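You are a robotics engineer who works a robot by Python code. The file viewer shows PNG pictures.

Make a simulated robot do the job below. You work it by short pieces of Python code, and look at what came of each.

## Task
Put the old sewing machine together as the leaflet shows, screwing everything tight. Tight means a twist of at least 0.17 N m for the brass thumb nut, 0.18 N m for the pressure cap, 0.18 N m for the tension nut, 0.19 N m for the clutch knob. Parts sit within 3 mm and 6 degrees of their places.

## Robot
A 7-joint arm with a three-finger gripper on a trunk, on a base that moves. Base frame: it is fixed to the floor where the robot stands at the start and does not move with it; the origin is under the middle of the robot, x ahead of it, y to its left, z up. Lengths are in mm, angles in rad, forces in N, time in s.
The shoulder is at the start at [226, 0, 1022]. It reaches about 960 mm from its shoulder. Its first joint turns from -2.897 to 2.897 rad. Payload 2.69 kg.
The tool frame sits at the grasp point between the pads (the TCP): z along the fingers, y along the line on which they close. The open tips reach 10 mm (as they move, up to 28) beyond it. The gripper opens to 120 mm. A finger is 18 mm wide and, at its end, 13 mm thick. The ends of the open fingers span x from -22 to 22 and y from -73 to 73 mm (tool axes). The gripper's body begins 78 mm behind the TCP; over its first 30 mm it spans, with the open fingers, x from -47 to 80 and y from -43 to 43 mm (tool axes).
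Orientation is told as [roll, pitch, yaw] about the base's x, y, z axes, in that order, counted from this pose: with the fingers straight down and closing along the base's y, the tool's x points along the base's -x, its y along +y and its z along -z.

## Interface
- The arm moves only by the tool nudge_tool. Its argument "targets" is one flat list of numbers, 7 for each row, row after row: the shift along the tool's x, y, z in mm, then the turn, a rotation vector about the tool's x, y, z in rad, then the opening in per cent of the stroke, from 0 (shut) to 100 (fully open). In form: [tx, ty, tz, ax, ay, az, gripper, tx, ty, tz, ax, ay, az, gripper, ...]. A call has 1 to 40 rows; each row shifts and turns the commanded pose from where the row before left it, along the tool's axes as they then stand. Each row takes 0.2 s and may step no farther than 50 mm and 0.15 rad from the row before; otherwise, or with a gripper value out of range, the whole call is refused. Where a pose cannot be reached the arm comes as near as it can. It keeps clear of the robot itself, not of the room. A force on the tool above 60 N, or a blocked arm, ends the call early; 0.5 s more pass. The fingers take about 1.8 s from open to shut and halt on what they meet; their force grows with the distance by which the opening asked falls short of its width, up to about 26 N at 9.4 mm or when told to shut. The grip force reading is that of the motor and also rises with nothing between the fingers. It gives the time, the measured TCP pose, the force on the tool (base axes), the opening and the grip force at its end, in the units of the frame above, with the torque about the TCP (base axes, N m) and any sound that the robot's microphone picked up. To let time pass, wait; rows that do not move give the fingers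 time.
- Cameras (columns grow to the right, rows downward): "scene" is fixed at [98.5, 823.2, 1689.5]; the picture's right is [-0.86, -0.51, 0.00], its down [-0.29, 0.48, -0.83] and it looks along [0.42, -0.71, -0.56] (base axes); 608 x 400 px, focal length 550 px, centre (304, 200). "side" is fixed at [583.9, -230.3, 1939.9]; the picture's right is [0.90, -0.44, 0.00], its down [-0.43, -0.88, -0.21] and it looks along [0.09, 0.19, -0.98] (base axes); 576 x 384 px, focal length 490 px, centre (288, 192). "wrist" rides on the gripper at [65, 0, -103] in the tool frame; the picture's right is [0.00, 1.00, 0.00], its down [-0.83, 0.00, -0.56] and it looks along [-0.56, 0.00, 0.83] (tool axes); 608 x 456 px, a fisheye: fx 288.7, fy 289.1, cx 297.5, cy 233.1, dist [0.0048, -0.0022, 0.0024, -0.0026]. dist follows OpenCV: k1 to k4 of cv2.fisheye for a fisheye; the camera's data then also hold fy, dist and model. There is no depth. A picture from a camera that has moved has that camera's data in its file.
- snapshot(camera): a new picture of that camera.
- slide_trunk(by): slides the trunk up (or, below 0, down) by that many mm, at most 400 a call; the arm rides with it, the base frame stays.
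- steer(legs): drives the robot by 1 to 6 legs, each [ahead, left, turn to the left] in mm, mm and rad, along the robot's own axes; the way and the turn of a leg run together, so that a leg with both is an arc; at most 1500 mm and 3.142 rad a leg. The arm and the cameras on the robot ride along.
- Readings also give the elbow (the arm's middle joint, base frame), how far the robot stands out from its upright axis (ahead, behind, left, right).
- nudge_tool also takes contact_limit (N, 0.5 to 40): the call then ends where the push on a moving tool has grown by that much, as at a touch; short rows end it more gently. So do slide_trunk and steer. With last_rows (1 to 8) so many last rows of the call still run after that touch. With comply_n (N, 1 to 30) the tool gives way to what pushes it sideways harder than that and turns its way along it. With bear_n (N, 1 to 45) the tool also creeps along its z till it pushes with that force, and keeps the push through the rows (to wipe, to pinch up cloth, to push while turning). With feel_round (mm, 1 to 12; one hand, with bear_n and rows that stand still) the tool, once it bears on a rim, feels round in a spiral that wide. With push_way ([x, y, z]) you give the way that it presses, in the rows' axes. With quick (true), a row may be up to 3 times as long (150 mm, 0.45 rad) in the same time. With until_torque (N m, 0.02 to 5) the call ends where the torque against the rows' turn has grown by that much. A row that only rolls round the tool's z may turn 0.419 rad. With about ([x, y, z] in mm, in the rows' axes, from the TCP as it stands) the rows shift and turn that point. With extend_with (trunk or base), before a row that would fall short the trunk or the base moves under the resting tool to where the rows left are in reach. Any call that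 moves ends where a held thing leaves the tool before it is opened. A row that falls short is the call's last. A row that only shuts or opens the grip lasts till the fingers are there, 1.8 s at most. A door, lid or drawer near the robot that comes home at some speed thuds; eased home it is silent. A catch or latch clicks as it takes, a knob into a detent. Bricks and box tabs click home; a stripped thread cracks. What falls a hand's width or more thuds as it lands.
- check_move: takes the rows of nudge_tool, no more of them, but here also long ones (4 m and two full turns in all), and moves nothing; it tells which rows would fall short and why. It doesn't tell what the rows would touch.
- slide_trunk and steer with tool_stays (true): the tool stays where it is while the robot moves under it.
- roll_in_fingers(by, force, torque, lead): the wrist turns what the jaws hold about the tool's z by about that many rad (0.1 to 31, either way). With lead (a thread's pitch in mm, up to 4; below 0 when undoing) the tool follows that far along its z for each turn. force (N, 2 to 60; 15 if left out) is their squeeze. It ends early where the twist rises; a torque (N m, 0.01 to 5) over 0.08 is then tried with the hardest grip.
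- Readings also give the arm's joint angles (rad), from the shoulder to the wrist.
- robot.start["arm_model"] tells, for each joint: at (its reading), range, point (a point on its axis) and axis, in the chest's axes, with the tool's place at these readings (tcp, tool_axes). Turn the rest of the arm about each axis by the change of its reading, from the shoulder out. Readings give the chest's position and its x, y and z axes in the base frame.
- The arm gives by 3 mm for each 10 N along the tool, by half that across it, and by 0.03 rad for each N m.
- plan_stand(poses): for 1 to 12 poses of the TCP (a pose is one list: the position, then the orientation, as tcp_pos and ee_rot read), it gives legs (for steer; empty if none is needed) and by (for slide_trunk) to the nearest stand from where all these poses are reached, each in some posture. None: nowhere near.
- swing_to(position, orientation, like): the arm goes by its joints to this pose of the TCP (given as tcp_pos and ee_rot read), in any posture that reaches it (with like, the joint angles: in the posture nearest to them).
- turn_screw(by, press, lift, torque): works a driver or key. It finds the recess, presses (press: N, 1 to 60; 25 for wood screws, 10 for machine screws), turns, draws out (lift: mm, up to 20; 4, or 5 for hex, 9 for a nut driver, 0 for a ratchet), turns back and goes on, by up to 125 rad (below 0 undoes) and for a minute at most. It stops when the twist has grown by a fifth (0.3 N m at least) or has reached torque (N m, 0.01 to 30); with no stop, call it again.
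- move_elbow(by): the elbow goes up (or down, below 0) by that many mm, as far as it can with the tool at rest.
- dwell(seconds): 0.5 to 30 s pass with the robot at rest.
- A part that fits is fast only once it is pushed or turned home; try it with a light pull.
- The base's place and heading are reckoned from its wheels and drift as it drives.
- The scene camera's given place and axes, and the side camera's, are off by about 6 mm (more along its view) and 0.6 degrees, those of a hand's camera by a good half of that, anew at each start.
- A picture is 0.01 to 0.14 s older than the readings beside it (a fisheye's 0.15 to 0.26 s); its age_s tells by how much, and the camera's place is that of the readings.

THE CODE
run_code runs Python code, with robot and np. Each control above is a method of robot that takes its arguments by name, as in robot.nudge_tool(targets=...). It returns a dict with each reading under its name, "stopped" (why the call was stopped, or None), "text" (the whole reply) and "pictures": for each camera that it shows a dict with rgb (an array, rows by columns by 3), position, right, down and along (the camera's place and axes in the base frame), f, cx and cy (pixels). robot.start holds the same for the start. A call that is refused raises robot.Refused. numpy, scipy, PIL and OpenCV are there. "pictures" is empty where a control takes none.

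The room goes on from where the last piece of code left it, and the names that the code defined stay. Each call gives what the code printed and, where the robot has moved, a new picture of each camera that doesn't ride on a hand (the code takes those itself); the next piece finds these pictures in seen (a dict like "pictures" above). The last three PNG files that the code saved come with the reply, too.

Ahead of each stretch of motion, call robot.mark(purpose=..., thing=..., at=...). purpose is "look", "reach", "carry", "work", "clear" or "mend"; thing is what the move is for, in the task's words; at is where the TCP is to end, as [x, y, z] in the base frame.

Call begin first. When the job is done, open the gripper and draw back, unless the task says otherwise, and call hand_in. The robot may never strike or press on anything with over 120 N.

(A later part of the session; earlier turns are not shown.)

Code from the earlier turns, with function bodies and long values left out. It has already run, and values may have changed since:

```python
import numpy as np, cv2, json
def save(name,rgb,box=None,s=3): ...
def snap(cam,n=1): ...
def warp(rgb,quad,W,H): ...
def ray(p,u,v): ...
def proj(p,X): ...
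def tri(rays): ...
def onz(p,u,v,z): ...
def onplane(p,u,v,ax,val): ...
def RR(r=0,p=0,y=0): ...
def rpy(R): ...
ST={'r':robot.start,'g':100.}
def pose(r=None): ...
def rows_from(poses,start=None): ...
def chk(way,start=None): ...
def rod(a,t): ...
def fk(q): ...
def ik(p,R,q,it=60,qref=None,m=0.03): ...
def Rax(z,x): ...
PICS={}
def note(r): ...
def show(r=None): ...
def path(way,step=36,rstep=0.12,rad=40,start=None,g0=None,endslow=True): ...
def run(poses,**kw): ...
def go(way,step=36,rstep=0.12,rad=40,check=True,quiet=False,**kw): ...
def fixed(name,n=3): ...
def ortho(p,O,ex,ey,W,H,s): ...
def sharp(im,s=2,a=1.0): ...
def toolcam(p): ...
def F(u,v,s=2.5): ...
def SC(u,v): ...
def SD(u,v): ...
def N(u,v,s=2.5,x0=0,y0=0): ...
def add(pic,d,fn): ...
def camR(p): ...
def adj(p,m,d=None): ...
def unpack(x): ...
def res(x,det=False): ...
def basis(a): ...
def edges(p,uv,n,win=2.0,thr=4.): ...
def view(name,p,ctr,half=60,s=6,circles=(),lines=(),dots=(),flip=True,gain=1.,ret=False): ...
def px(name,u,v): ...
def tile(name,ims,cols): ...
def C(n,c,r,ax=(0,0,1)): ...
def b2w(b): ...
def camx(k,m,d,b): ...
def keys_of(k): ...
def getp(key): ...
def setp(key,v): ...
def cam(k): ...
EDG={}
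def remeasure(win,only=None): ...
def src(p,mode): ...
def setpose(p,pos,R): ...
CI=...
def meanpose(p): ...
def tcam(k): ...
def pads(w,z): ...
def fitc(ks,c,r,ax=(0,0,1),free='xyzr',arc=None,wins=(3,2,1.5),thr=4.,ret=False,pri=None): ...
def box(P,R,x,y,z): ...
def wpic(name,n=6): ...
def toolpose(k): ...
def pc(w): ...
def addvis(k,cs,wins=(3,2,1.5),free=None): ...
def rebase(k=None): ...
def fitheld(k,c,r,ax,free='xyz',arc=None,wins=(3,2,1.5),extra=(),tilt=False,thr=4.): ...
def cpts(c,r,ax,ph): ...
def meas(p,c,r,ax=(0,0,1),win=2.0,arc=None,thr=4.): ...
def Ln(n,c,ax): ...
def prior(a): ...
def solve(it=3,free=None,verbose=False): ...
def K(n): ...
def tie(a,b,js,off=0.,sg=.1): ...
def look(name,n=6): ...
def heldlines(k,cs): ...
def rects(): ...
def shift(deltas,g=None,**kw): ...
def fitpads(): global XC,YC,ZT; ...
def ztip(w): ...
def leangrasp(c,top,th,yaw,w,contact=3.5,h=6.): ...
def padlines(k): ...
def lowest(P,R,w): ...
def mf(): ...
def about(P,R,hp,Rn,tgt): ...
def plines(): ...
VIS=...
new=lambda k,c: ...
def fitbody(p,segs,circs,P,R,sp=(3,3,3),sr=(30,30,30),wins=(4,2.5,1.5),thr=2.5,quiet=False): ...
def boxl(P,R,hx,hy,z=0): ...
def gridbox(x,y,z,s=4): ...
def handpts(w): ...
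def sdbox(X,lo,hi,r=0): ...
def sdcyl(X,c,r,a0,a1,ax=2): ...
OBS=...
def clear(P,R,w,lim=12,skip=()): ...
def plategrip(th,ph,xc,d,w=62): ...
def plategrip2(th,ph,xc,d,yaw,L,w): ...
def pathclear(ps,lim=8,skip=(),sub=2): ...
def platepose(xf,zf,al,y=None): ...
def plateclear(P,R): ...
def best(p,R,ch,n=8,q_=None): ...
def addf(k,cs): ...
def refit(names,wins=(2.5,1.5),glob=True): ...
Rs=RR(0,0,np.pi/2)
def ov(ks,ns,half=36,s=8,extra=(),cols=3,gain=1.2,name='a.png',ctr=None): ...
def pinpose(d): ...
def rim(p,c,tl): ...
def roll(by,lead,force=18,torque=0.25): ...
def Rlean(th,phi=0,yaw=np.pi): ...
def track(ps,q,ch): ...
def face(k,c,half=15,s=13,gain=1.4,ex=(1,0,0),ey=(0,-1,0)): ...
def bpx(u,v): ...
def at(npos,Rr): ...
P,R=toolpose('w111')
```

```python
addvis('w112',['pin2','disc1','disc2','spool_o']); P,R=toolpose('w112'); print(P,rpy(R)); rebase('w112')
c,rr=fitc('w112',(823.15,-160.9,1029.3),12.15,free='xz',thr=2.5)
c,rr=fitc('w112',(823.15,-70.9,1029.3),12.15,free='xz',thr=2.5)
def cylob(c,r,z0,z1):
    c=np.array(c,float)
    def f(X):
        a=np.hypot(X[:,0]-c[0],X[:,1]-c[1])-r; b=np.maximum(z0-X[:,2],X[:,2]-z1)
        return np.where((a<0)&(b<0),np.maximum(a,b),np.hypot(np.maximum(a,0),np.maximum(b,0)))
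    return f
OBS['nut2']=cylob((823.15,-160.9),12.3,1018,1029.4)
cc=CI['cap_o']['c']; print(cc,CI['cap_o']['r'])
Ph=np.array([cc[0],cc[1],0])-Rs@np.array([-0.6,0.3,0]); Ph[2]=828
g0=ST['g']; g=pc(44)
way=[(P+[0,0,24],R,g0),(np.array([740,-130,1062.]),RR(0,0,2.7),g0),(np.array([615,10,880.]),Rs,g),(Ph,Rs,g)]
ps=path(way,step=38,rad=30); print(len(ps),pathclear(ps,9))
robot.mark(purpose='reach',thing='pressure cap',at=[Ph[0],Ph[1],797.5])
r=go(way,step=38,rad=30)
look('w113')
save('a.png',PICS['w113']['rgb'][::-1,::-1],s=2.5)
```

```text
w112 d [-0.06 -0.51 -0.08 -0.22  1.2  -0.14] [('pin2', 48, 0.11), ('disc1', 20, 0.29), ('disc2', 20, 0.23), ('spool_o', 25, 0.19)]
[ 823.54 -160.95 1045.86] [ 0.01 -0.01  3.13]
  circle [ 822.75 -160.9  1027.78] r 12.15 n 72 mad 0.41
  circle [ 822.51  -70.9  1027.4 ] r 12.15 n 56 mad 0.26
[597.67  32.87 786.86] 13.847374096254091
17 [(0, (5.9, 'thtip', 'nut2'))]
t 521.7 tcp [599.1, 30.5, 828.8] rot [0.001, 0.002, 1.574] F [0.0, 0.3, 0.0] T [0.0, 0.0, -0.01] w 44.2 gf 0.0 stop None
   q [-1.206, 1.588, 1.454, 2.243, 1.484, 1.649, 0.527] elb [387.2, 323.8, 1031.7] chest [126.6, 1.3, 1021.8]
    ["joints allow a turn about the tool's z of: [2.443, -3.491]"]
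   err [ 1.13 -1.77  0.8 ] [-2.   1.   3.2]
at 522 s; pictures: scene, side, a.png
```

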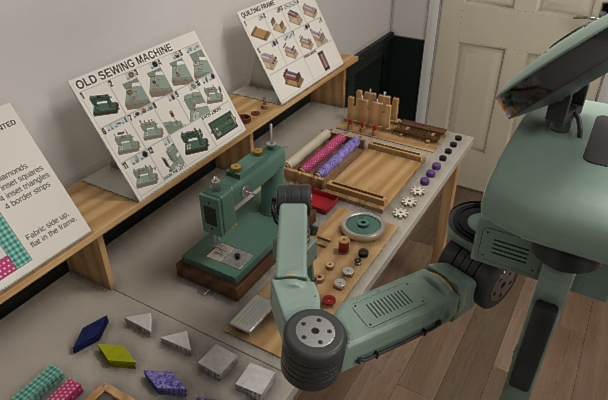

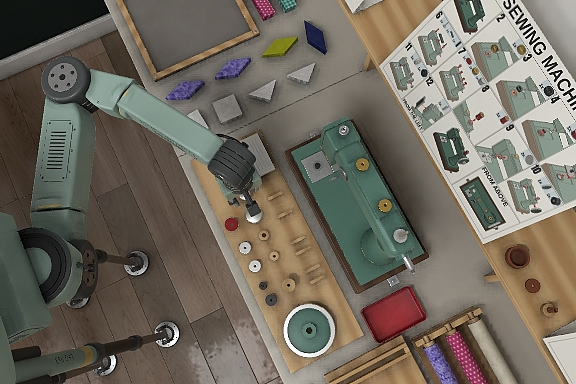

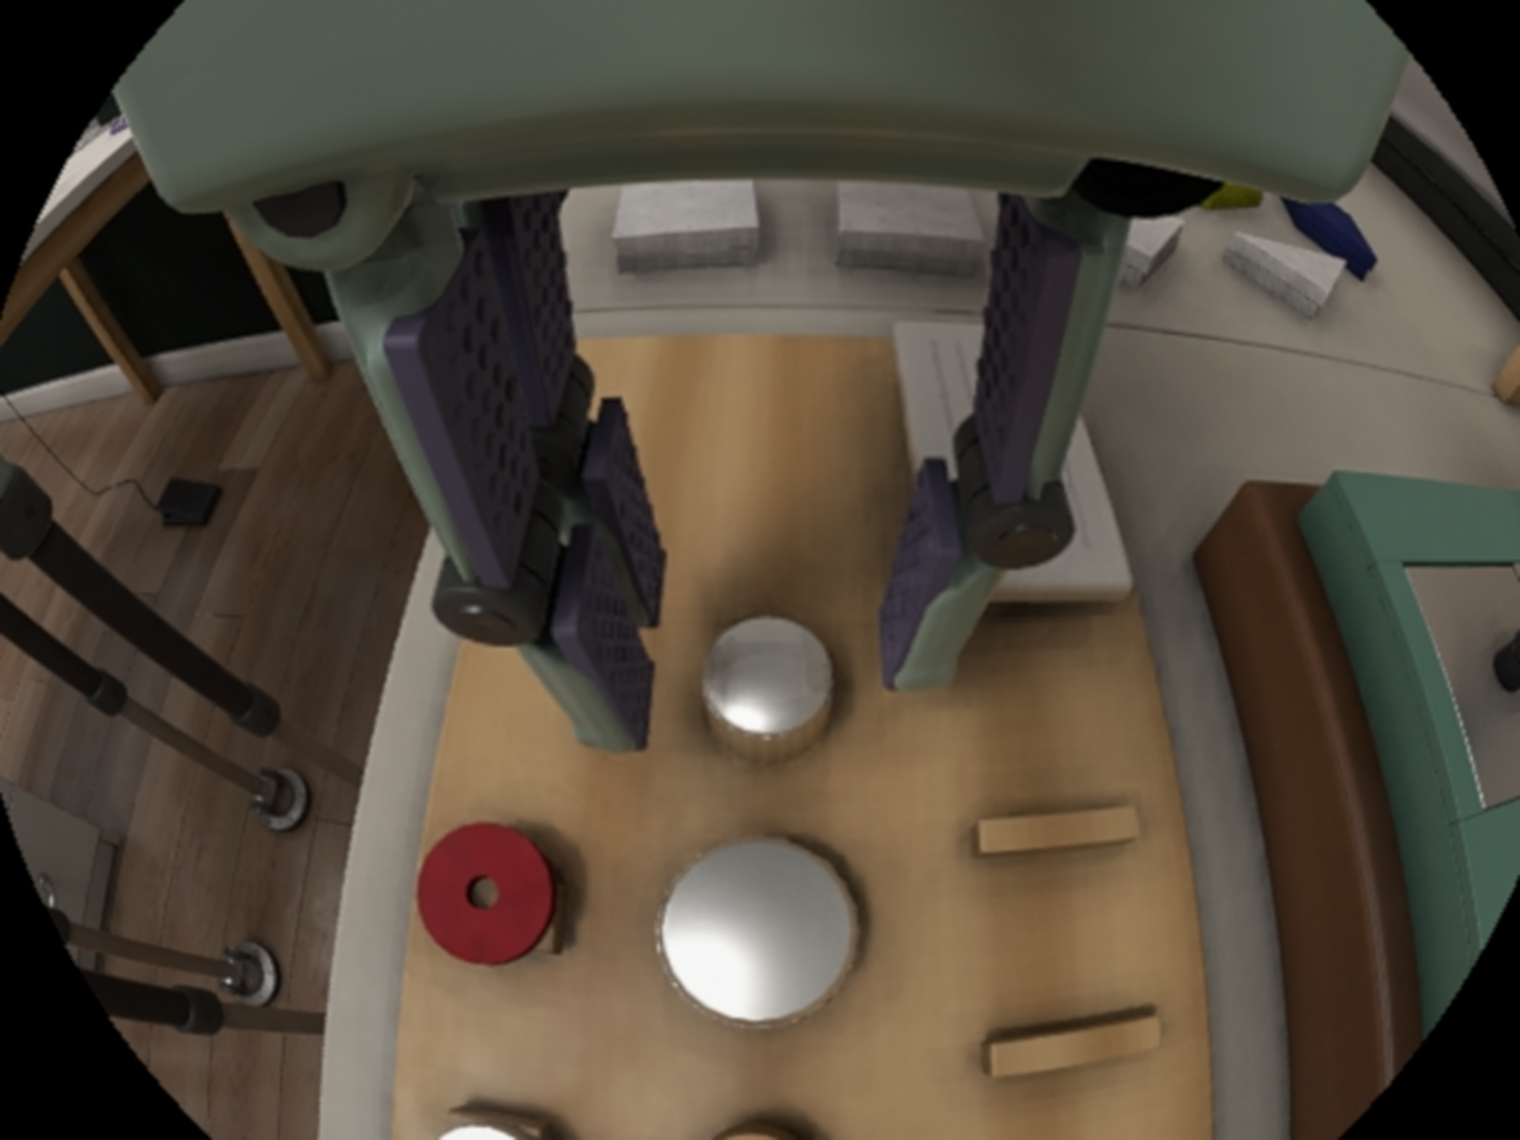

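```python
addvis('w113',['felt','clutch_o','cap_o']); P,R=toolpose('w113'); print(P,rpy(R))
print({n:(CI[n]['c'],round(CI[n]['r'],2)) for n in CI if not isinstance(CI[n]['ax'],int)})
c,rr=fitc('w113',CI['cap_o']['c'],14,free='xyr')
view('a.png',cam('w113'),c,45,12,circles=[(c,rr),(c-[0,0,20.5],14.3)],gain=1.0)
view('b.png',cam('w113'),CI['clutch_o']['c'],55,10,circles=[(CI['clutch_o']['c'],CI['clutch_o']['r'])],gain=1.0)
```

```text
w113 d [-0.91  0.43  0.21  0.9  -0.69 -1.48] [('felt', 79, 0.19), ('clutch_o', 85, 0.41), ('cap_o', 72, 0.18)]
[598.23  31.33 829.39] [0.   0.   1.57]
{'race_o': (array([535.17, 150.79, 779.59]), 21.43), 'race_i': (array([535.1 , 150.8 , 779.62]), 17.07), 'case_o': (array([548.2 ,  88.62, 778.93]), 15.76), 'bob_o': (array([539.72,  43.51, 777.24]), 10.28), 'bob_h': (array([539.72,  43.65, 777.33]), 3.04), 'nutA_h': (array([589.62, 139.03, 776.65]), 2.54), 'nutB_h': (array([606.49,  91.74, 776.55]), 2.65), 'nutA_o': (array([589.69, 139.11, 776.53]), 12.23), 'nutB_o': (array([606.44,  91.68, 776.55]), 12.21), 'cov1': (array([664.24,  18.77, 782.81]), 3.17), 'cov2': (array([664.33, -71.2 , 782.83]), 3.17), 'well': (array([780.29,   8.74, 816.91]), 22.24), 'hub_h': (array([ 593.55, -317.93,  793.2 ]), 7.08), 'hub_o': (array([ 593.63, -317.91,  793.1 ]), 15.89), 'spool_o': (array([ 596.65, -207.39,  806.15]), 14.98), 'spool_h': (array([ 596.65, -207.38,  806.11]), 3.68), 'disc1': (array([543.28, -83.4 , 778.65]), 13.88), 'disc2': (array([ 545.72, -132.59,  778.64]), 13.83), 'felt': (array([537.52, -18.01, 778.73]), 15.88), 'tnut': (array([ 542.86, -217.61,  777.33]), 14), 'tspr': (array([ 542.68, -180.68,  776.77]), 9.23), 'case_i': (array([548.2 ,  88.76, 779.08]), 11.64), 'case_b': (array([548.18,  88.62, 767.15]), 15.77), 'bob_b': (array([539.69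,  43.5 , 766.71]), 10.31), 'nutB_b': (array([606.46,  91.69, 765.84]), 12.19), 'race_b': (array([535.15, 150.79, 766.91]), 21.43), 'knob': (array([ 664.32, -211.24,  790.63]), 6.61), 'knob_b': (array([ 664.32, -211.23,  778.93]), 5.35), 'pin_o': (array([ 596.54, -131.19,  780.94]), 13.04), 'rim_i': (array([ 593.25, -318.59,  788.73]), 49.0), 'knob2b': (array([795.68,   9.25, 809.27]), 6.4), 'knob2': (array([779.45,   8.33, 832.16]), 6.89), 'st1': (array([ 823.12,  -70.91, 1024.55]), 2.15), 'st2': (array([ 823.15, -160.92, 1024.55]), 2.1), 'bush_o': (array([ 823.11,    6.04, 1030.  ]), 9.81), 'bush_i': (array([ 823.17,    6.02, 1030.02]), 5.23), 'cap_o': (array([597.67,  32.87, 786.86]), 13.85), 'clutch_o': (array([596.34, -21.33, 778.74]), 19.02), 'sstand': (array([596.26, -76.33, 777.68]), 11.78), 'spr_t': (array([596.6, -77.3, 802. ]), 4.0), 'boss_o': (array([ 823.12, -223.82, 1017.49]), 11.85), 'boss_i': (array([ 823.14, -223.82, 1017.5 ]), 3.02), 'pin2': (array([ 823.22, -223.85, 1020.06]), 13.03), 'pintip': (array([ 823.06, -223.65, 1076.85]), 1.5), 'nutC': (array([568.07,  88.95, 776.64]), 12.18), 'nutD': (array([ 823.5 , -161.74, 1029.96]), 11.96), 'nutE': (array([ 750.61, -130.69,  832.97]), 12.2)}
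  circle [597.78  32.87 786.86] r 13.81 n 72 mad 0.14
at 522 s; pictures: a.png, b.png
```

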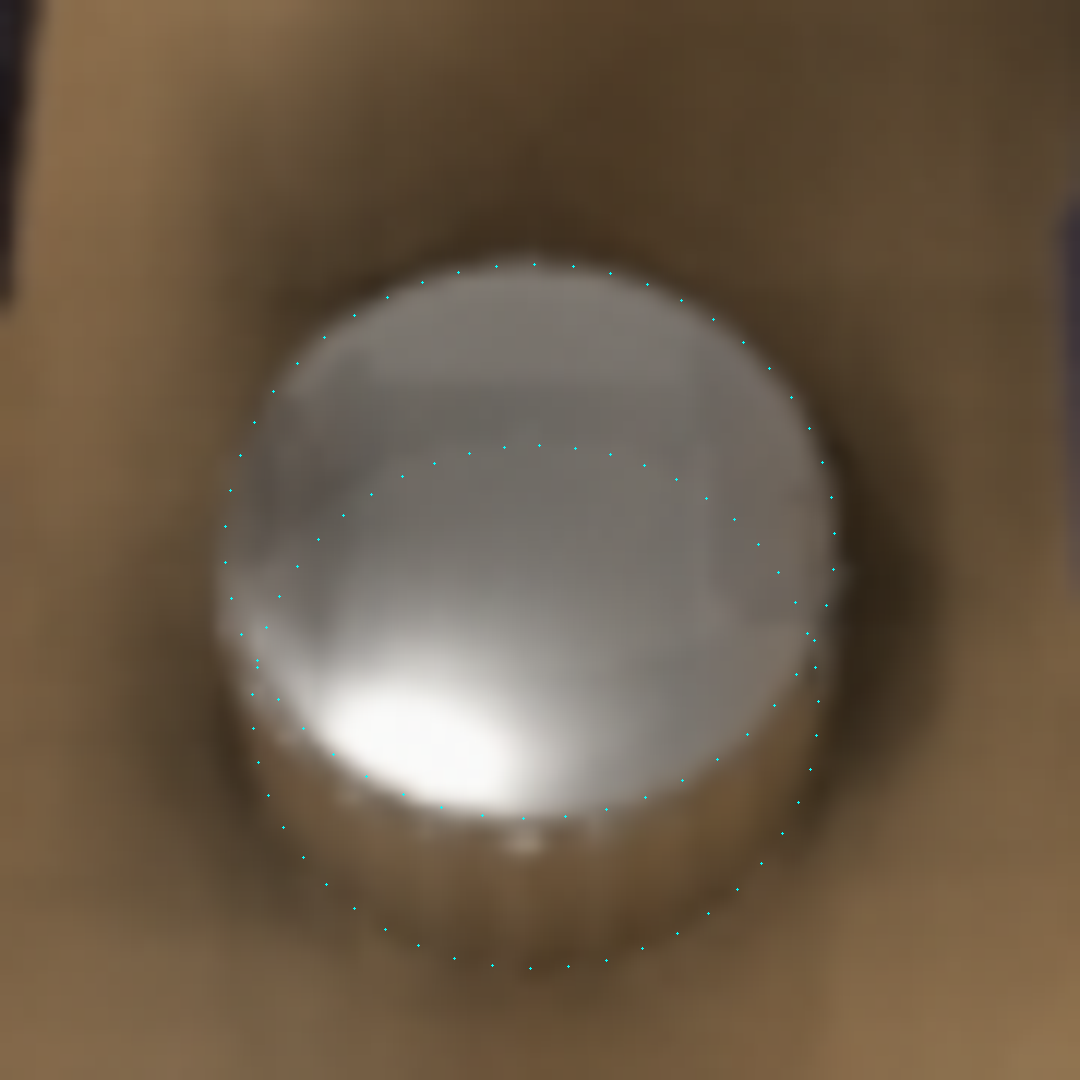

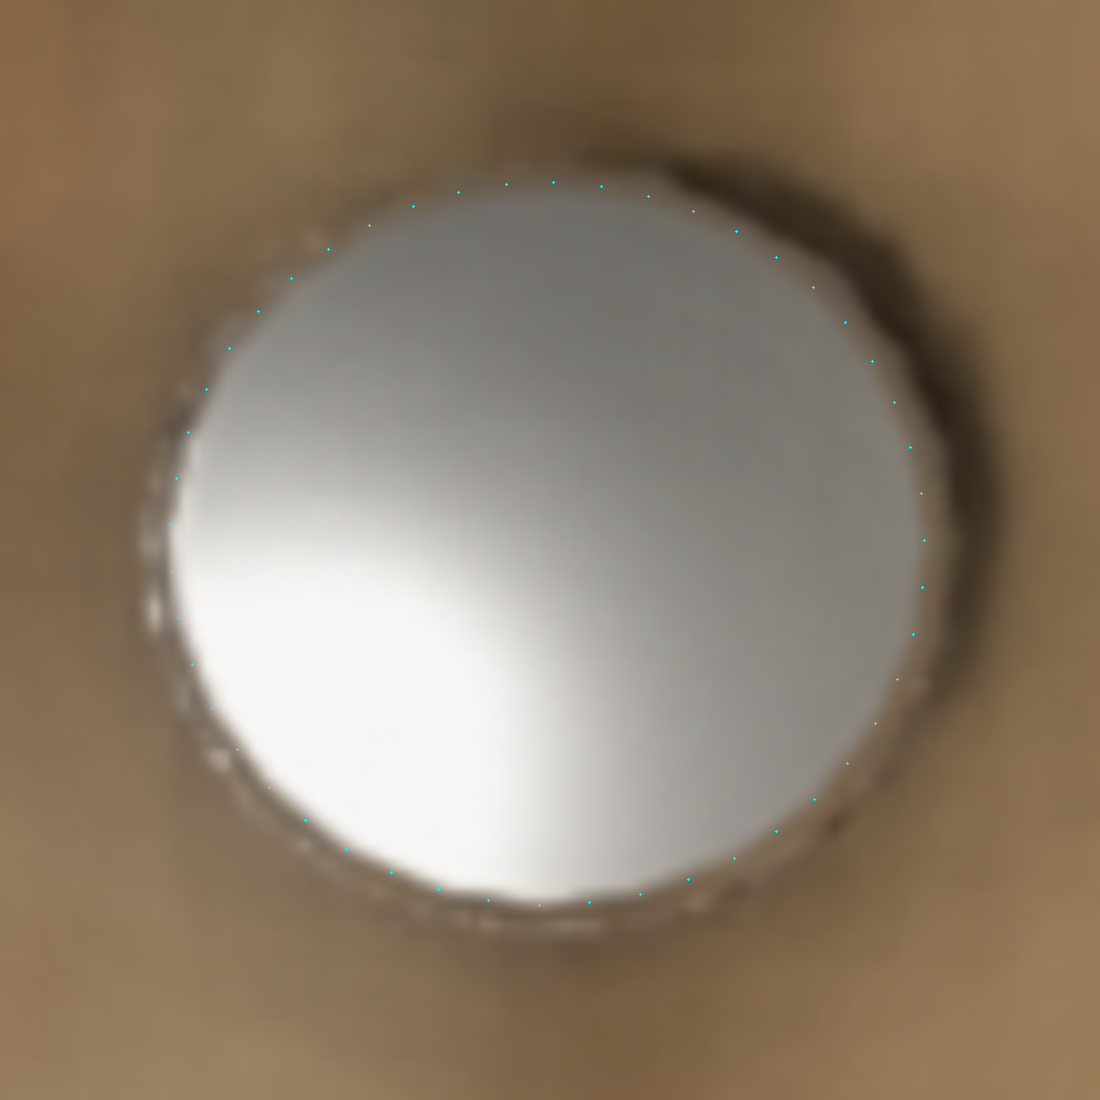

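```python
rebase('w113')
Pg=np.array([597.75,32.87,0])-Rs@np.array([-0.6,0.3,0]); Pg[2]=797.3
r=go([(Pg+[0,0,18],Rs,pc(42)),(Pg,Rs,pc(40))],step=14,rad=6,contact_limit=3)
r=shift([(0,0,0,0)]*3)
robot.mark(purpose='carry',thing='pressure cap',at=[823.1,5.5,1062])
r=shift([(0,0,2),(0,0,3)])
r=note(robot.dwell(seconds=1.2)); show(r)
look('w114'); 
hc,ha,cs=fitheld('w114',(-0.6,0.3,10.6),13.82,(0,0,1),free='xyz',thr=2.5)
view('a.png',tcam('w114'),hc,60,9,circles=cs+[(hc+[0,0,20.5],14.3,(0,0,1))],gain=1.2)
```

```text
t 523.9 tcp [597.4, 33.1, 796.5] rot [0.002, 0.001, 1.574] F [0.0, 0.5, -0.1] T [0.02, -0.02, -0.01] w 41.2 gf 0.0 stop None
   q [-1.213, 1.545, 1.527, 2.253, 1.562, 1.623, 0.529] elb [384.0, 328.1, 1012.1] chest [126.0, 0.6, 1020.5]
    ["joints allow a turn about the tool's z of: [2.443, -3.491]"]
   err [-0.65  0.83 -0.8 ] [-1.   2.   3.2]
t 525.1 tcp [597.3, 33.1, 796.7] rot [0.002, 0.001, 1.574] F [-0.5, 0.0, 0.4] T [-0.04, 0.03, 0.01] w 27.9 gf 25.2 stop None
   q [-1.213, 1.545, 1.525, 2.253, 1.56, 1.623, 0.529] elb [384.0, 328.1, 1012.1] chest [125.9, 0.6, 1020.5]
    ['mean force: [-0.03, -0.14, 0.07]', "joints allow a turn about the tool's z of: [2.443, -3.491]"]
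t 525.9 tcp [597.7, 30.8, 800.5] rot [0.002, 0.001, 1.574] F [-0.7, 0.0, 0.1] T [-0.03, -0.02, -0.02] w 27.9 gf 26.3 stop None
   q [-1.211, 1.552, 1.515, 2.251, 1.55, 1.627, 0.531] elb [385.6, 329.3, 1017.8] chest [125.9, 0.6, 1020.5]
    ["joints allow a turn about the tool's z of: [2.443, -3.491]"]
t 527.1 tcp [597.7, 30.8, 800.4] rot [0.002, 0.001, 1.574] F [-0.6, -0.8, -0.9] T [0.03, 0.0, -0.03] w 27.9 gf 25.5 stop None
   q [-1.211, 1.552, 1.515, 2.251, 1.55, 1.627, 0.531] elb [385.6, 329.3, 1017.8] chest [125.9, 0.6, 1020.5]
    ['mean force: [0.04, 0.02, -0.62]']
  held [-0.41  0.06  9.47] r 13.82 axis [  0.   0. 100.] n 79 mad 0.14
at 528 s; pictures: scene, side, a.png
```

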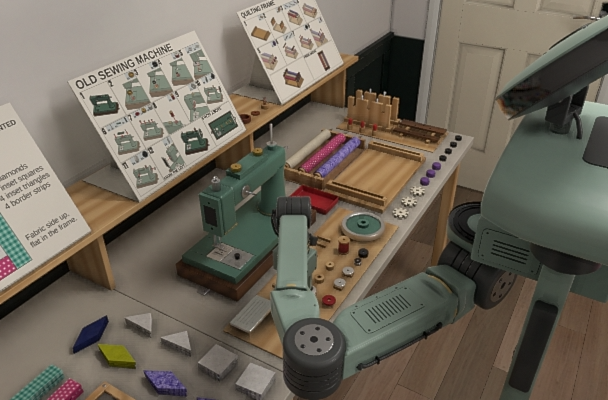

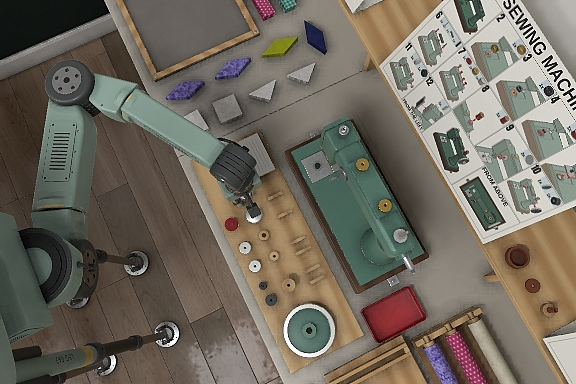

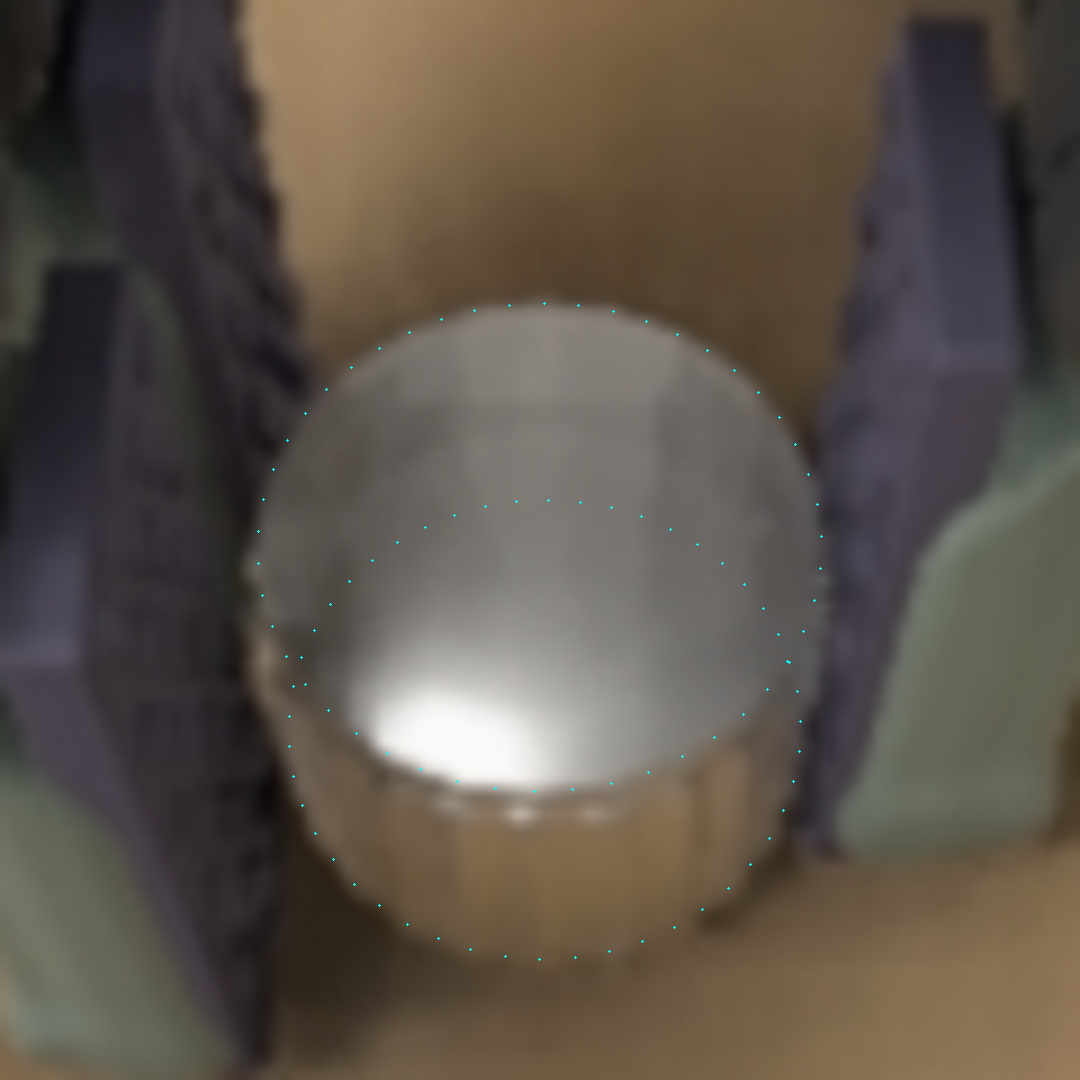

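```python
addvis('w114',['felt','clutch_o']); rebase('w114')
for k in [k for k in PICS]: pass
VIS[:]=[v for v in VIS if not (v[0]=='w114' and v[1]=='cap_o')]
OBS.pop('cap',None)
B=np.array([823.13,6.03,1030.0])
Ph=B+[0,0,17]-Rs@np.array([hc[0],hc[1],30.0])
way=[(np.array([625,28,880.]),Rs,0),(np.array([750,10,1092.]),Rs,0),(Ph+[-10,0,11],Rs,0),(Ph,Rs,0)]
ps=path(way,step=36,rad=40); print(len(ps),pathclear(ps,9),Ph)
r=go(way,step=36,rad=40)
look('w115'); print(mf())
save('a.png',PICS['w115']['rgb'][::-1,::-1],s=2.5)
```

```text
w114 d [ 0.1   0.86  0.41  0.66 -0.57 -5.35] [('felt', 87, 0.14), ('clutch_o', 80, 0.27)]
13 [] [ 823.19    5.62 1077.  ]
t 530.7 tcp [823.3, 6.0, 1077.3] rot [0.002, 0.001, 1.574] F [-0.3, 0.9, -0.2] T [-0.01, 0.0, 0.02] w 27.9 gf 25.9 stop None
   q [-0.564, 1.977, 1.368, 1.009, 1.312, 1.948, 1.033] elb [522.5, 147.5, 1172.5] chest [125.5, -1.3, 1024.7]
    ["joints allow a turn about the tool's z of: [1.92, -4.014]"]
   err [0.11 0.38 0.3 ] [-1.   2.   3.2]
[ 0.12 -0.1  -0.49]
at 531 s; pictures: scene, side, a.png
```

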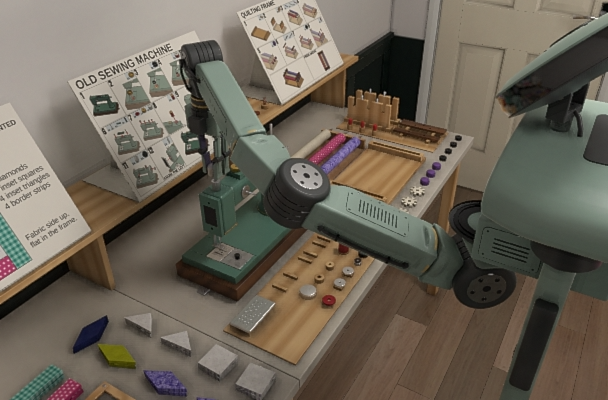

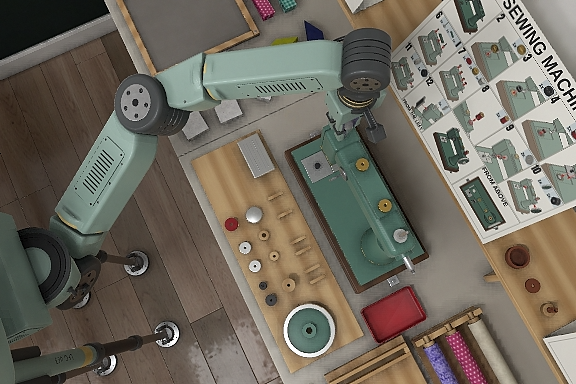

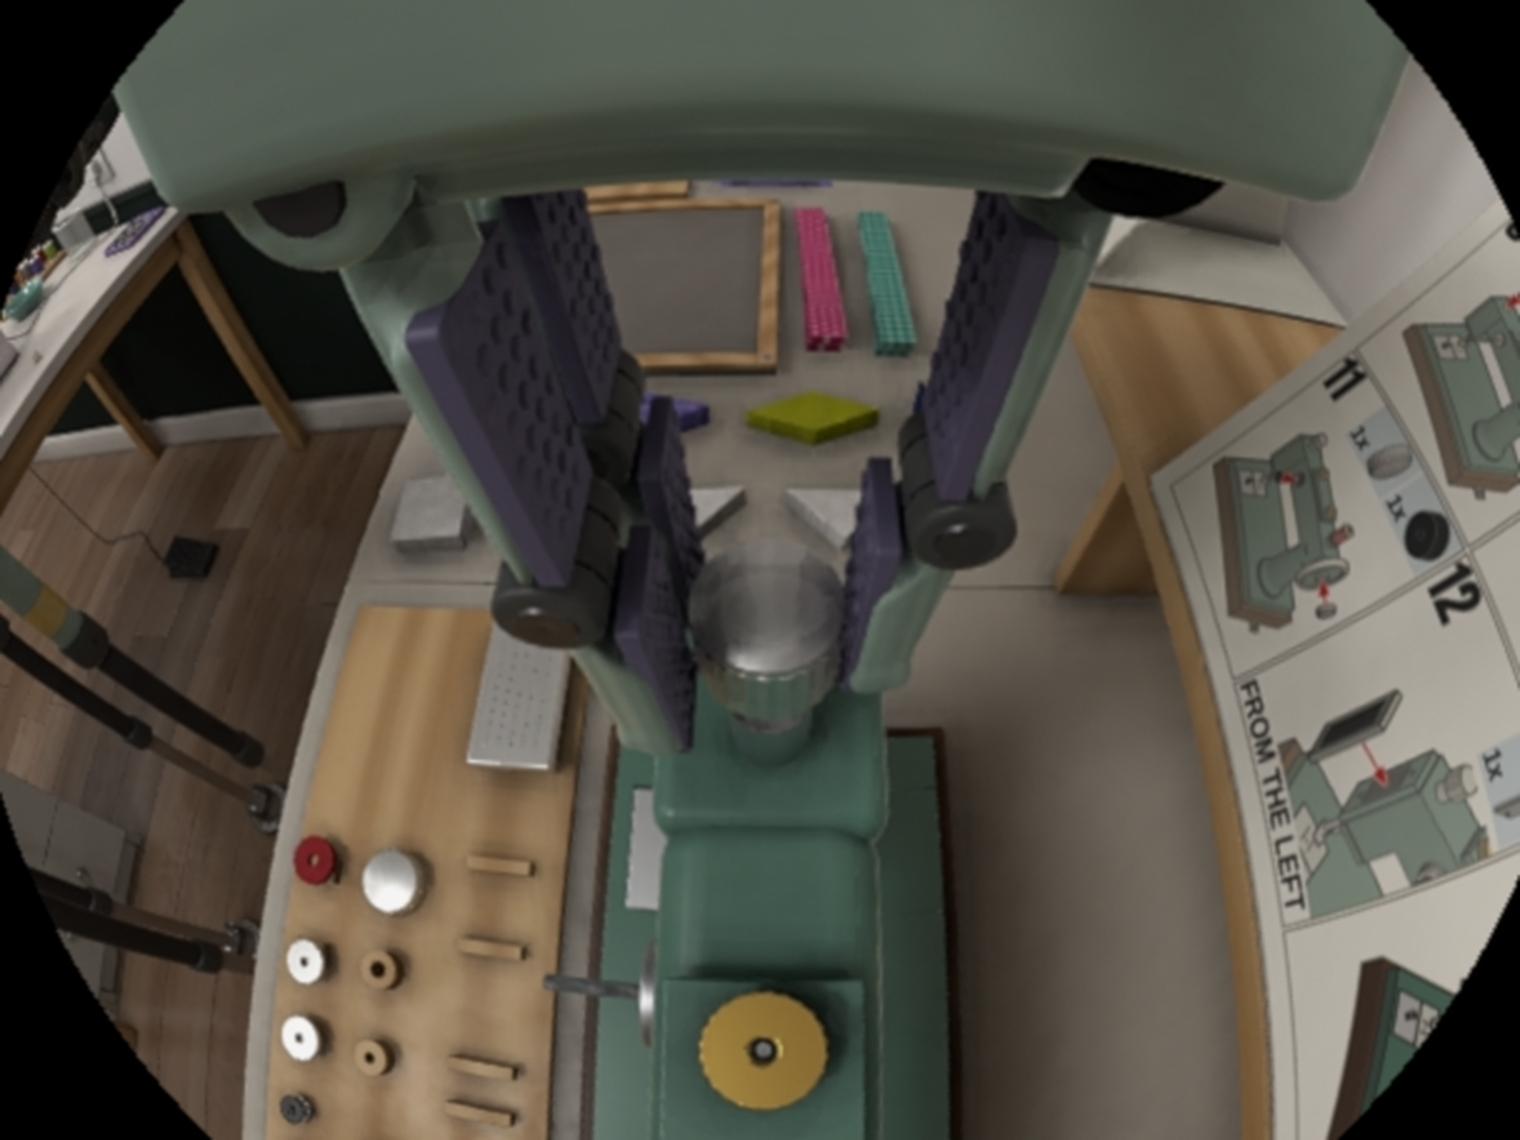

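```python
C('nut1',(823.12,-70.91,1028.3),12.15)
for k in ['w108','w109','w110','w111','w112']: addf(k,['nut1'])
addvis('w115',['felt','disc1','disc2','clutch_o','nut1'])
refit(['nut1'],glob=False)
addvis('w115',['felt','disc1','disc2','clutch_o','nut1'])
P,R=toolpose('w115'); print(P,rpy(R))
hc,ha,cs=fitheld('w115',hc,13.82,(0,0,1),free='xy',thr=2.)
print('cap bottom',P+R@(hc+[0,0,20.5]))
view('a.png',cam('w115'),B,60,9,circles=[(B,9.81),(B-[0,0,21],9.81),(P+R@hc,13.82),(P+R@(hc+[0,0,20.5]),14.3)],gain=1.3)
ov(['w115'],['nut1'],40,10,cols=1,name='b.png')
```

```text
w115 d [-0.11 -0.1   0.61  0.4  -1.25 -1.02] [('felt', 26, 0.18), ('disc1', 23, 0.16), ('disc2', 23, 0.09), ('clutch_o', 34, 0.24), ('nut1', 73, 0.16)]
nut1 [ 823.07  -70.94 1028.87] 12.29 None
w115 d [-0.4  -0.08  1.74  0.35 -3.03 -1.11] [('felt', 26, 0.18), ('disc1', 23, 0.17), ('disc2', 23, 0.06), ('clutch_o', 34, 0.25), ('nut1', 73, 0.2)]
[ 823.12    6.89 1078.7 ] [-0.    0.    1.57]
  held [-0.37  0.17  9.47] r 13.82 axis [  0.   0. 100.] n 78 mad 0.33
cap bottom [ 822.98    7.24 1048.73]
at 531 s; pictures: a.png, b.png
```

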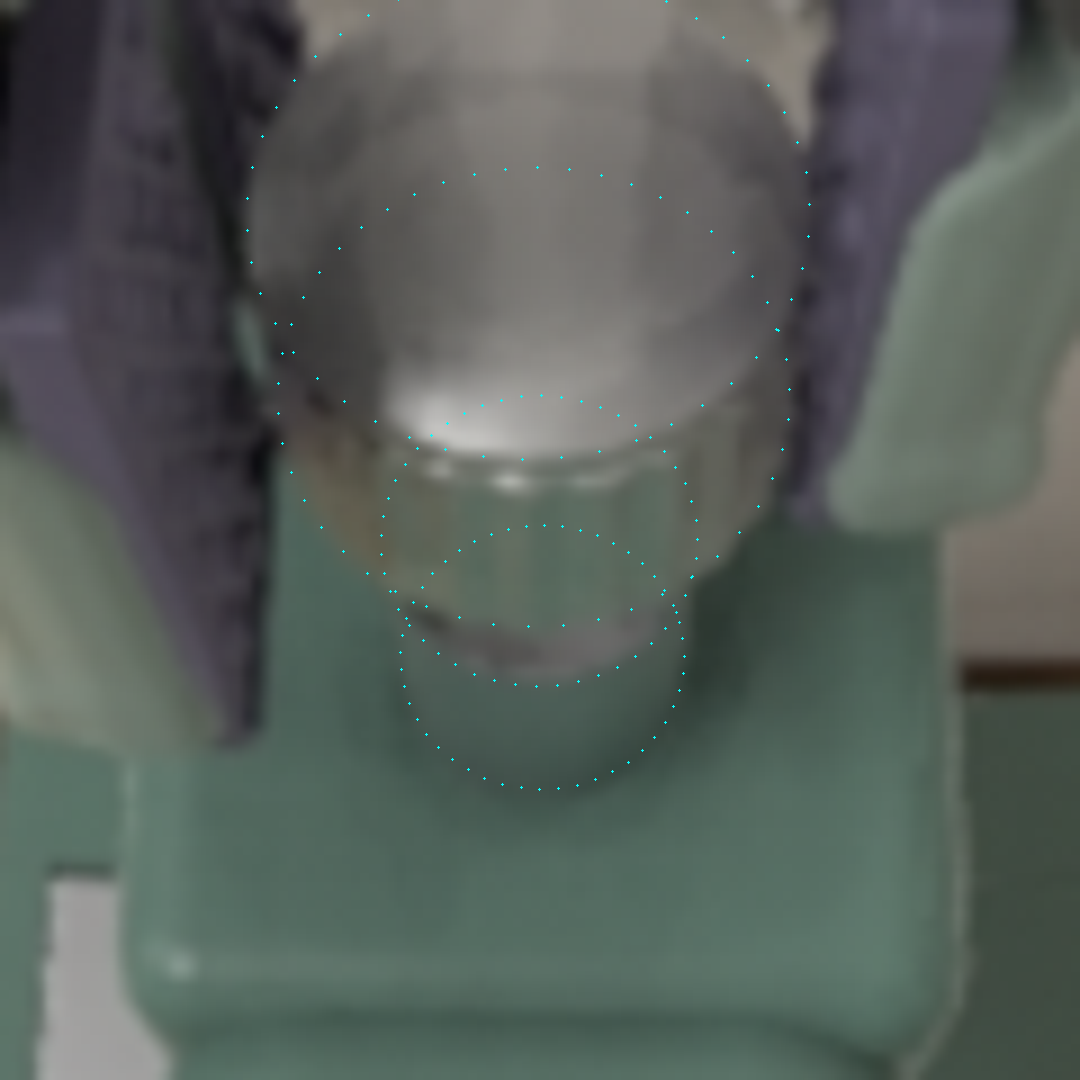

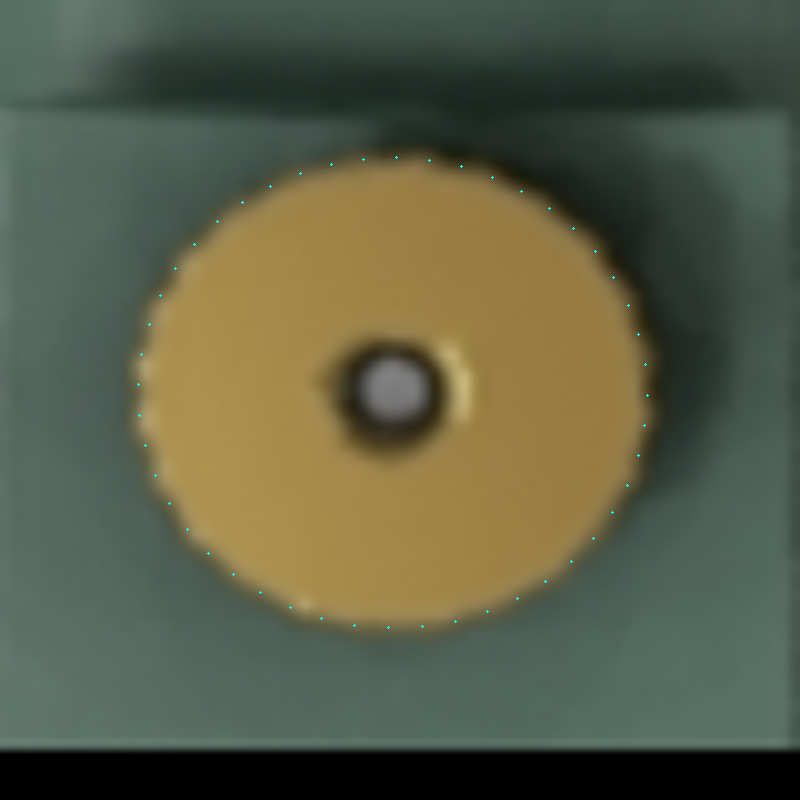

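```python
print([v for v in VIS if v[1]=='bush_o'])
addvis('w115',['felt','disc1','disc2','clutch_o','nut1',('bush_o',(0,35))])
P,R=toolpose('w115'); print(P,rpy(R))
print('cap bottom',P+R@(hc+[0,0,20.5]))
view('a.png',cam('w115'),B,40,12,circles=[(B,9.81),(B-[0,0,21],9.81)],dots=[EDG[('w115','bush_o')][1]],gain=1.3)
```

```text
[('w45', 'bush_o', (0, 70)), ('f41_side', 'bush_o', None), ('f41_scene', 'bush_o', None), ('w46', 'bush_o', (0, 70)), ('w47', 'bush_o', (0, 70)), ('w51', 'bush_o', (0, 65)), ('w52', 'bush_o', (10, 45)), ('w53', 'bush_o', (15, 35)), ('w54', 'bush_o', (0, 80)), ('w58', 'bush_o', (0, 70)), ('w63', 'bush_o', (0, 70)), ('w76', 'bush_o', (0, 70)), ('w77', 'bush_o', (0, 70)), ('w78', 'bush_o', (0, 70)), ('w85', 'bush_o', (0, 80)), ('w86', 'bush_o', (0, 80)), ('w87', 'bush_o', (0, 80)), ('w88', 'bush_o', (0, 80)), ('w89', 'bush_o', (0, 80)), ('w90', 'bush_o', (0, 50)), ('w91', 'bush_o', (0, 60))]
w115 d [-0.21 -0.2   1.08  0.21 -1.97 -1.68] [('felt', 26, 0.17), ('disc1', 23, 0.17), ('disc2', 23, 0.07), ('clutch_o', 34, 0.25), ('nut1', 73, 0.24), ('bush_o', 9, 0.18)]
[ 823.25    6.76 1078.04] [0.   0.   1.57]
cap bottom [ 823.07    7.11 1048.07]
at 531 s; pictures: a.png
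```

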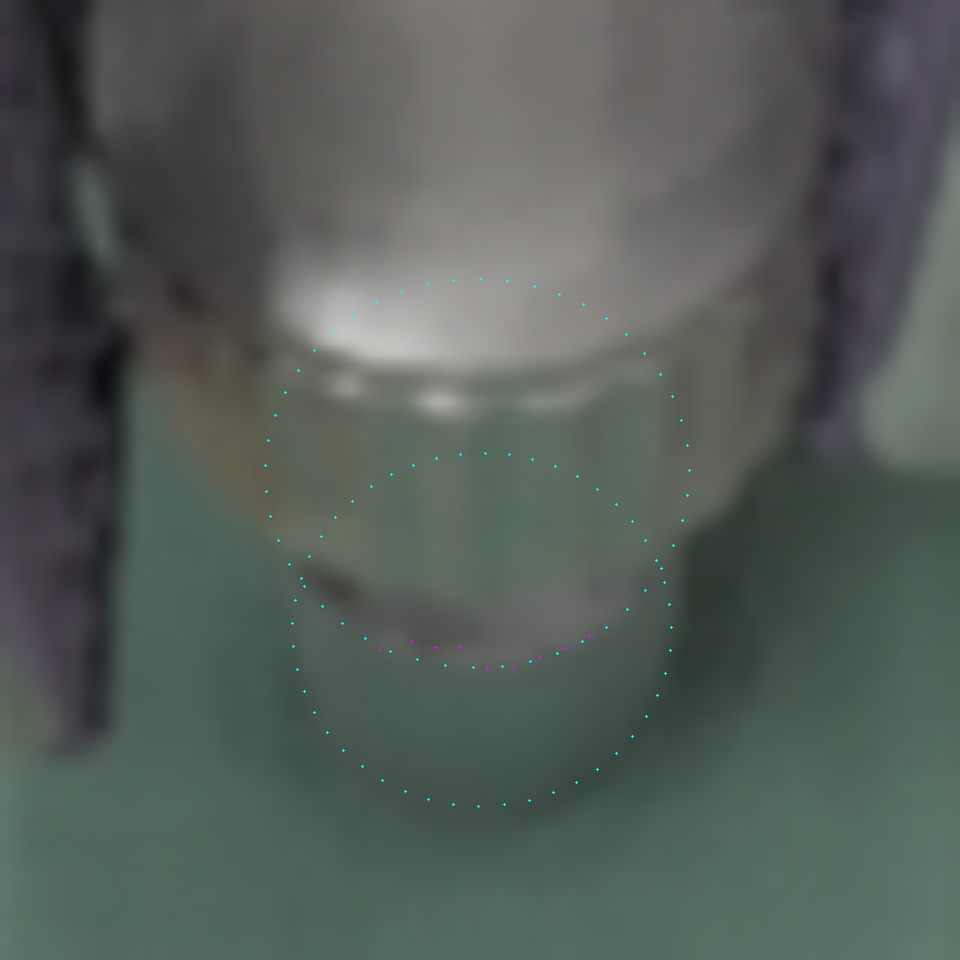

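```python
rebase('w115')
r=shift([(0.05,-0.9,-4),(0,-0.1,-5),(0,0,-4),(0,0,-3)],contact_limit=2.5)
look('w116'); addvis('w116',['felt','disc1','disc2','clutch_o','nut1'])
P,R=toolpose('w116'); print(P,rpy(R),mf())
hc2,ha,cs=fitheld('w116',hc,13.82,(0,0,1),free='xy',thr=2.)
print('cap bottom',P+R@(hc+[0,0,20.5]))
view('a.png',cam('w116'),B,60,9,circles=[(B,9.81),(B-[0,0,21],9.81),(P+R@hc,13.82),(P+R@(hc+[0,0,20.5]),14.3)],gain=1.3)
```

```text
t 532.3 tcp [822.8, 5.8, 1064.0] rot [0.002, 0.001, 1.572] F [0.0, -0.2, -0.4] T [0.01, 0.01, 0.02] w 27.9 gf 25.8 stop None
   q [-0.585, 1.955, 1.372, 1.061, 1.316, 1.923, 1.011] elb [521.2, 155.9, 1167.0] chest [125.6, -1.3, 1024.7]
    ["joints allow a turn about the tool's z of: [1.92, -4.014]"]
w116 d [-0.71 -0.05  0.08  0.2  -3.38 -1.25] [('felt', 27, 0.14), ('disc1', 24, 0.17), ('disc2', 24, 0.1), ('clutch_o', 35, 0.25), ('nut1', 81, 0.19)]
[ 822.34    6.09 1064.  ] [-0.    0.    1.57] [ 0.26  0.04 -0.32]
  held [-0.18  0.19  9.47] r 13.82 axis [  0.   0. 100.] n 81 mad 0.26
cap bottom [ 822.21    6.45 1034.03]
at 533 s; pictures: scene, side, a.png
```

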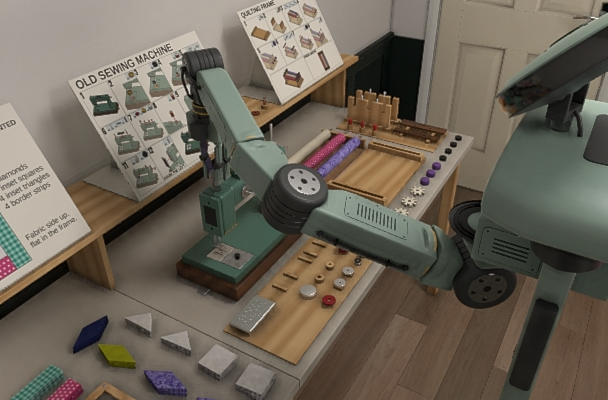

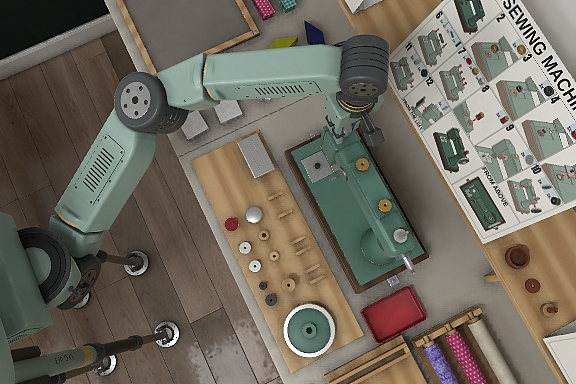

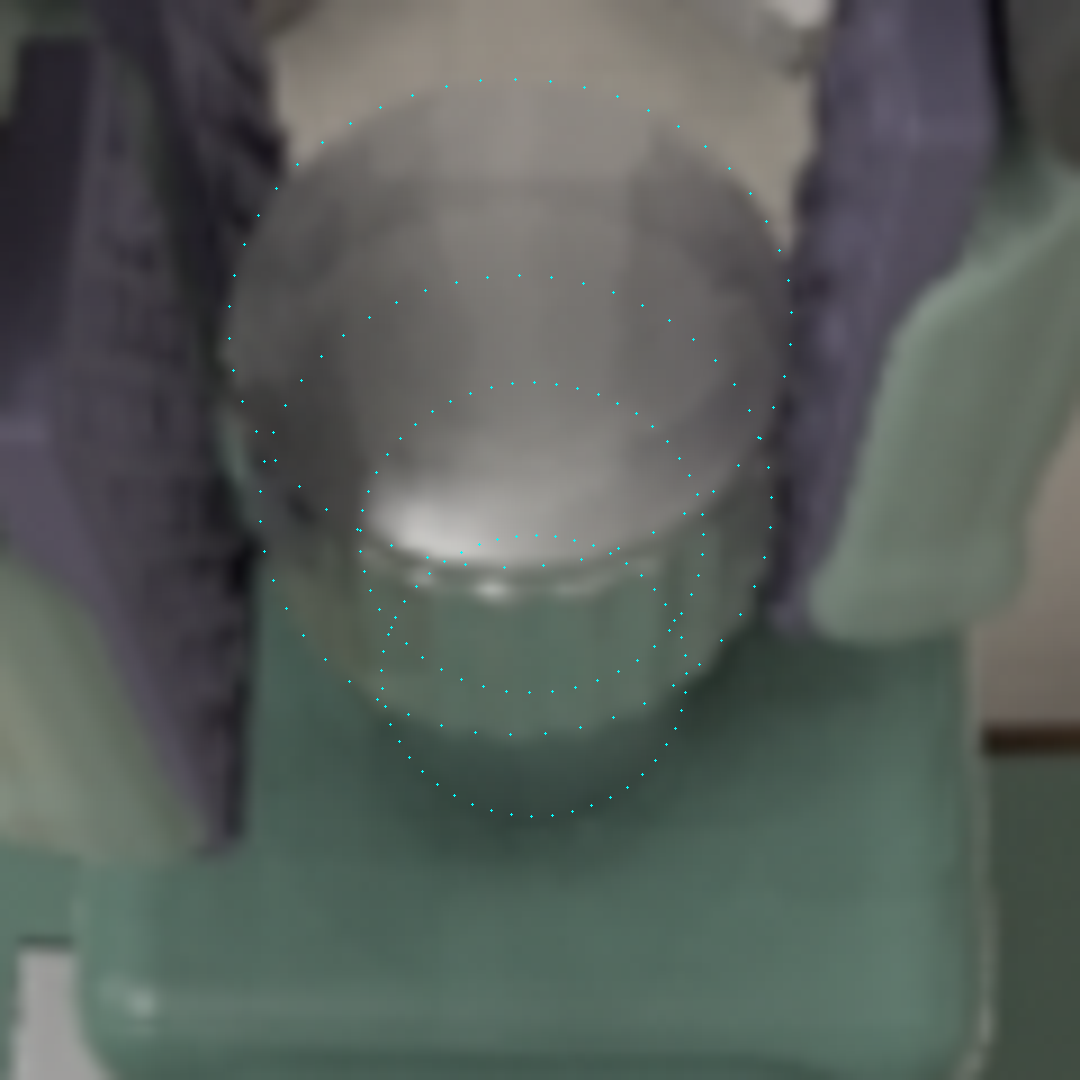

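```python
rebase('w116')
r=shift([(0.9,-0.3,-1.5),(0,0,-1.2)]+[(0,0,-1.0)]*10,contact_limit=3)
look('w117'); addvis('w117',['felt','disc1','disc2','clutch_o','nut1'])
P,R=toolpose('w117'); print(P,rpy(R),mf())
hc2,ha,cs=fitheld('w117',hc,13.82,(0,0,1),free='xy',thr=2.)
print('cap bottom',P+R@(hc+[0,0,20.5]))
view('a.png',cam('w117'),B,60,9,circles=[(B-[0,0,21],9.81),(P+R@hc,13.82),(P+R@(hc+[0,0,20.5]),14.3)],gain=1.3)
```

```text
t 534.3 tcp [823.6, 6.0, 1060.3] rot [0.002, 0.001, 1.574] F [0.2, 0.2, 0.4] T [0.0, -0.02, 0.01] w 27.9 gf 25.8 stop stopped in row 5: the force on the tool changed by as much as was asked; the commanded pose now lies on the row's line, as far along as the tool got
   q [-0.583, 1.953, 1.374, 1.056, 1.318, 1.92, 1.012] elb [521.1, 155.2, 1167.1] chest [125.5, -1.3, 1024.7]
    ["joints allow a turn about the tool's z of: [1.92, -4.014]", "stopped in row 5: the force on the tool changed by as much as was asked; the commanded pose now lies on the row's line, as far along as the tool got"]
w117 d [-0.08 -0.19  1.56  0.07 -3.5  -1.06] [('felt', 27, 0.14), ('disc1', 24, 0.18), ('disc2', 24, 0.11), ('clutch_o', 35, 0.25), ('nut1', 82, 0.2)]
[ 823.89    6.09 1061.82] [-0.    0.    1.57] [-0.41  0.52  0.31]
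  held [-0.21  0.18  9.47] r 13.82 axis [  0.   0. 100.] n 80 mad 0.29
cap bottom [ 823.75    6.45 1031.85]
at 535 s; pictures: scene, side, a.png
```

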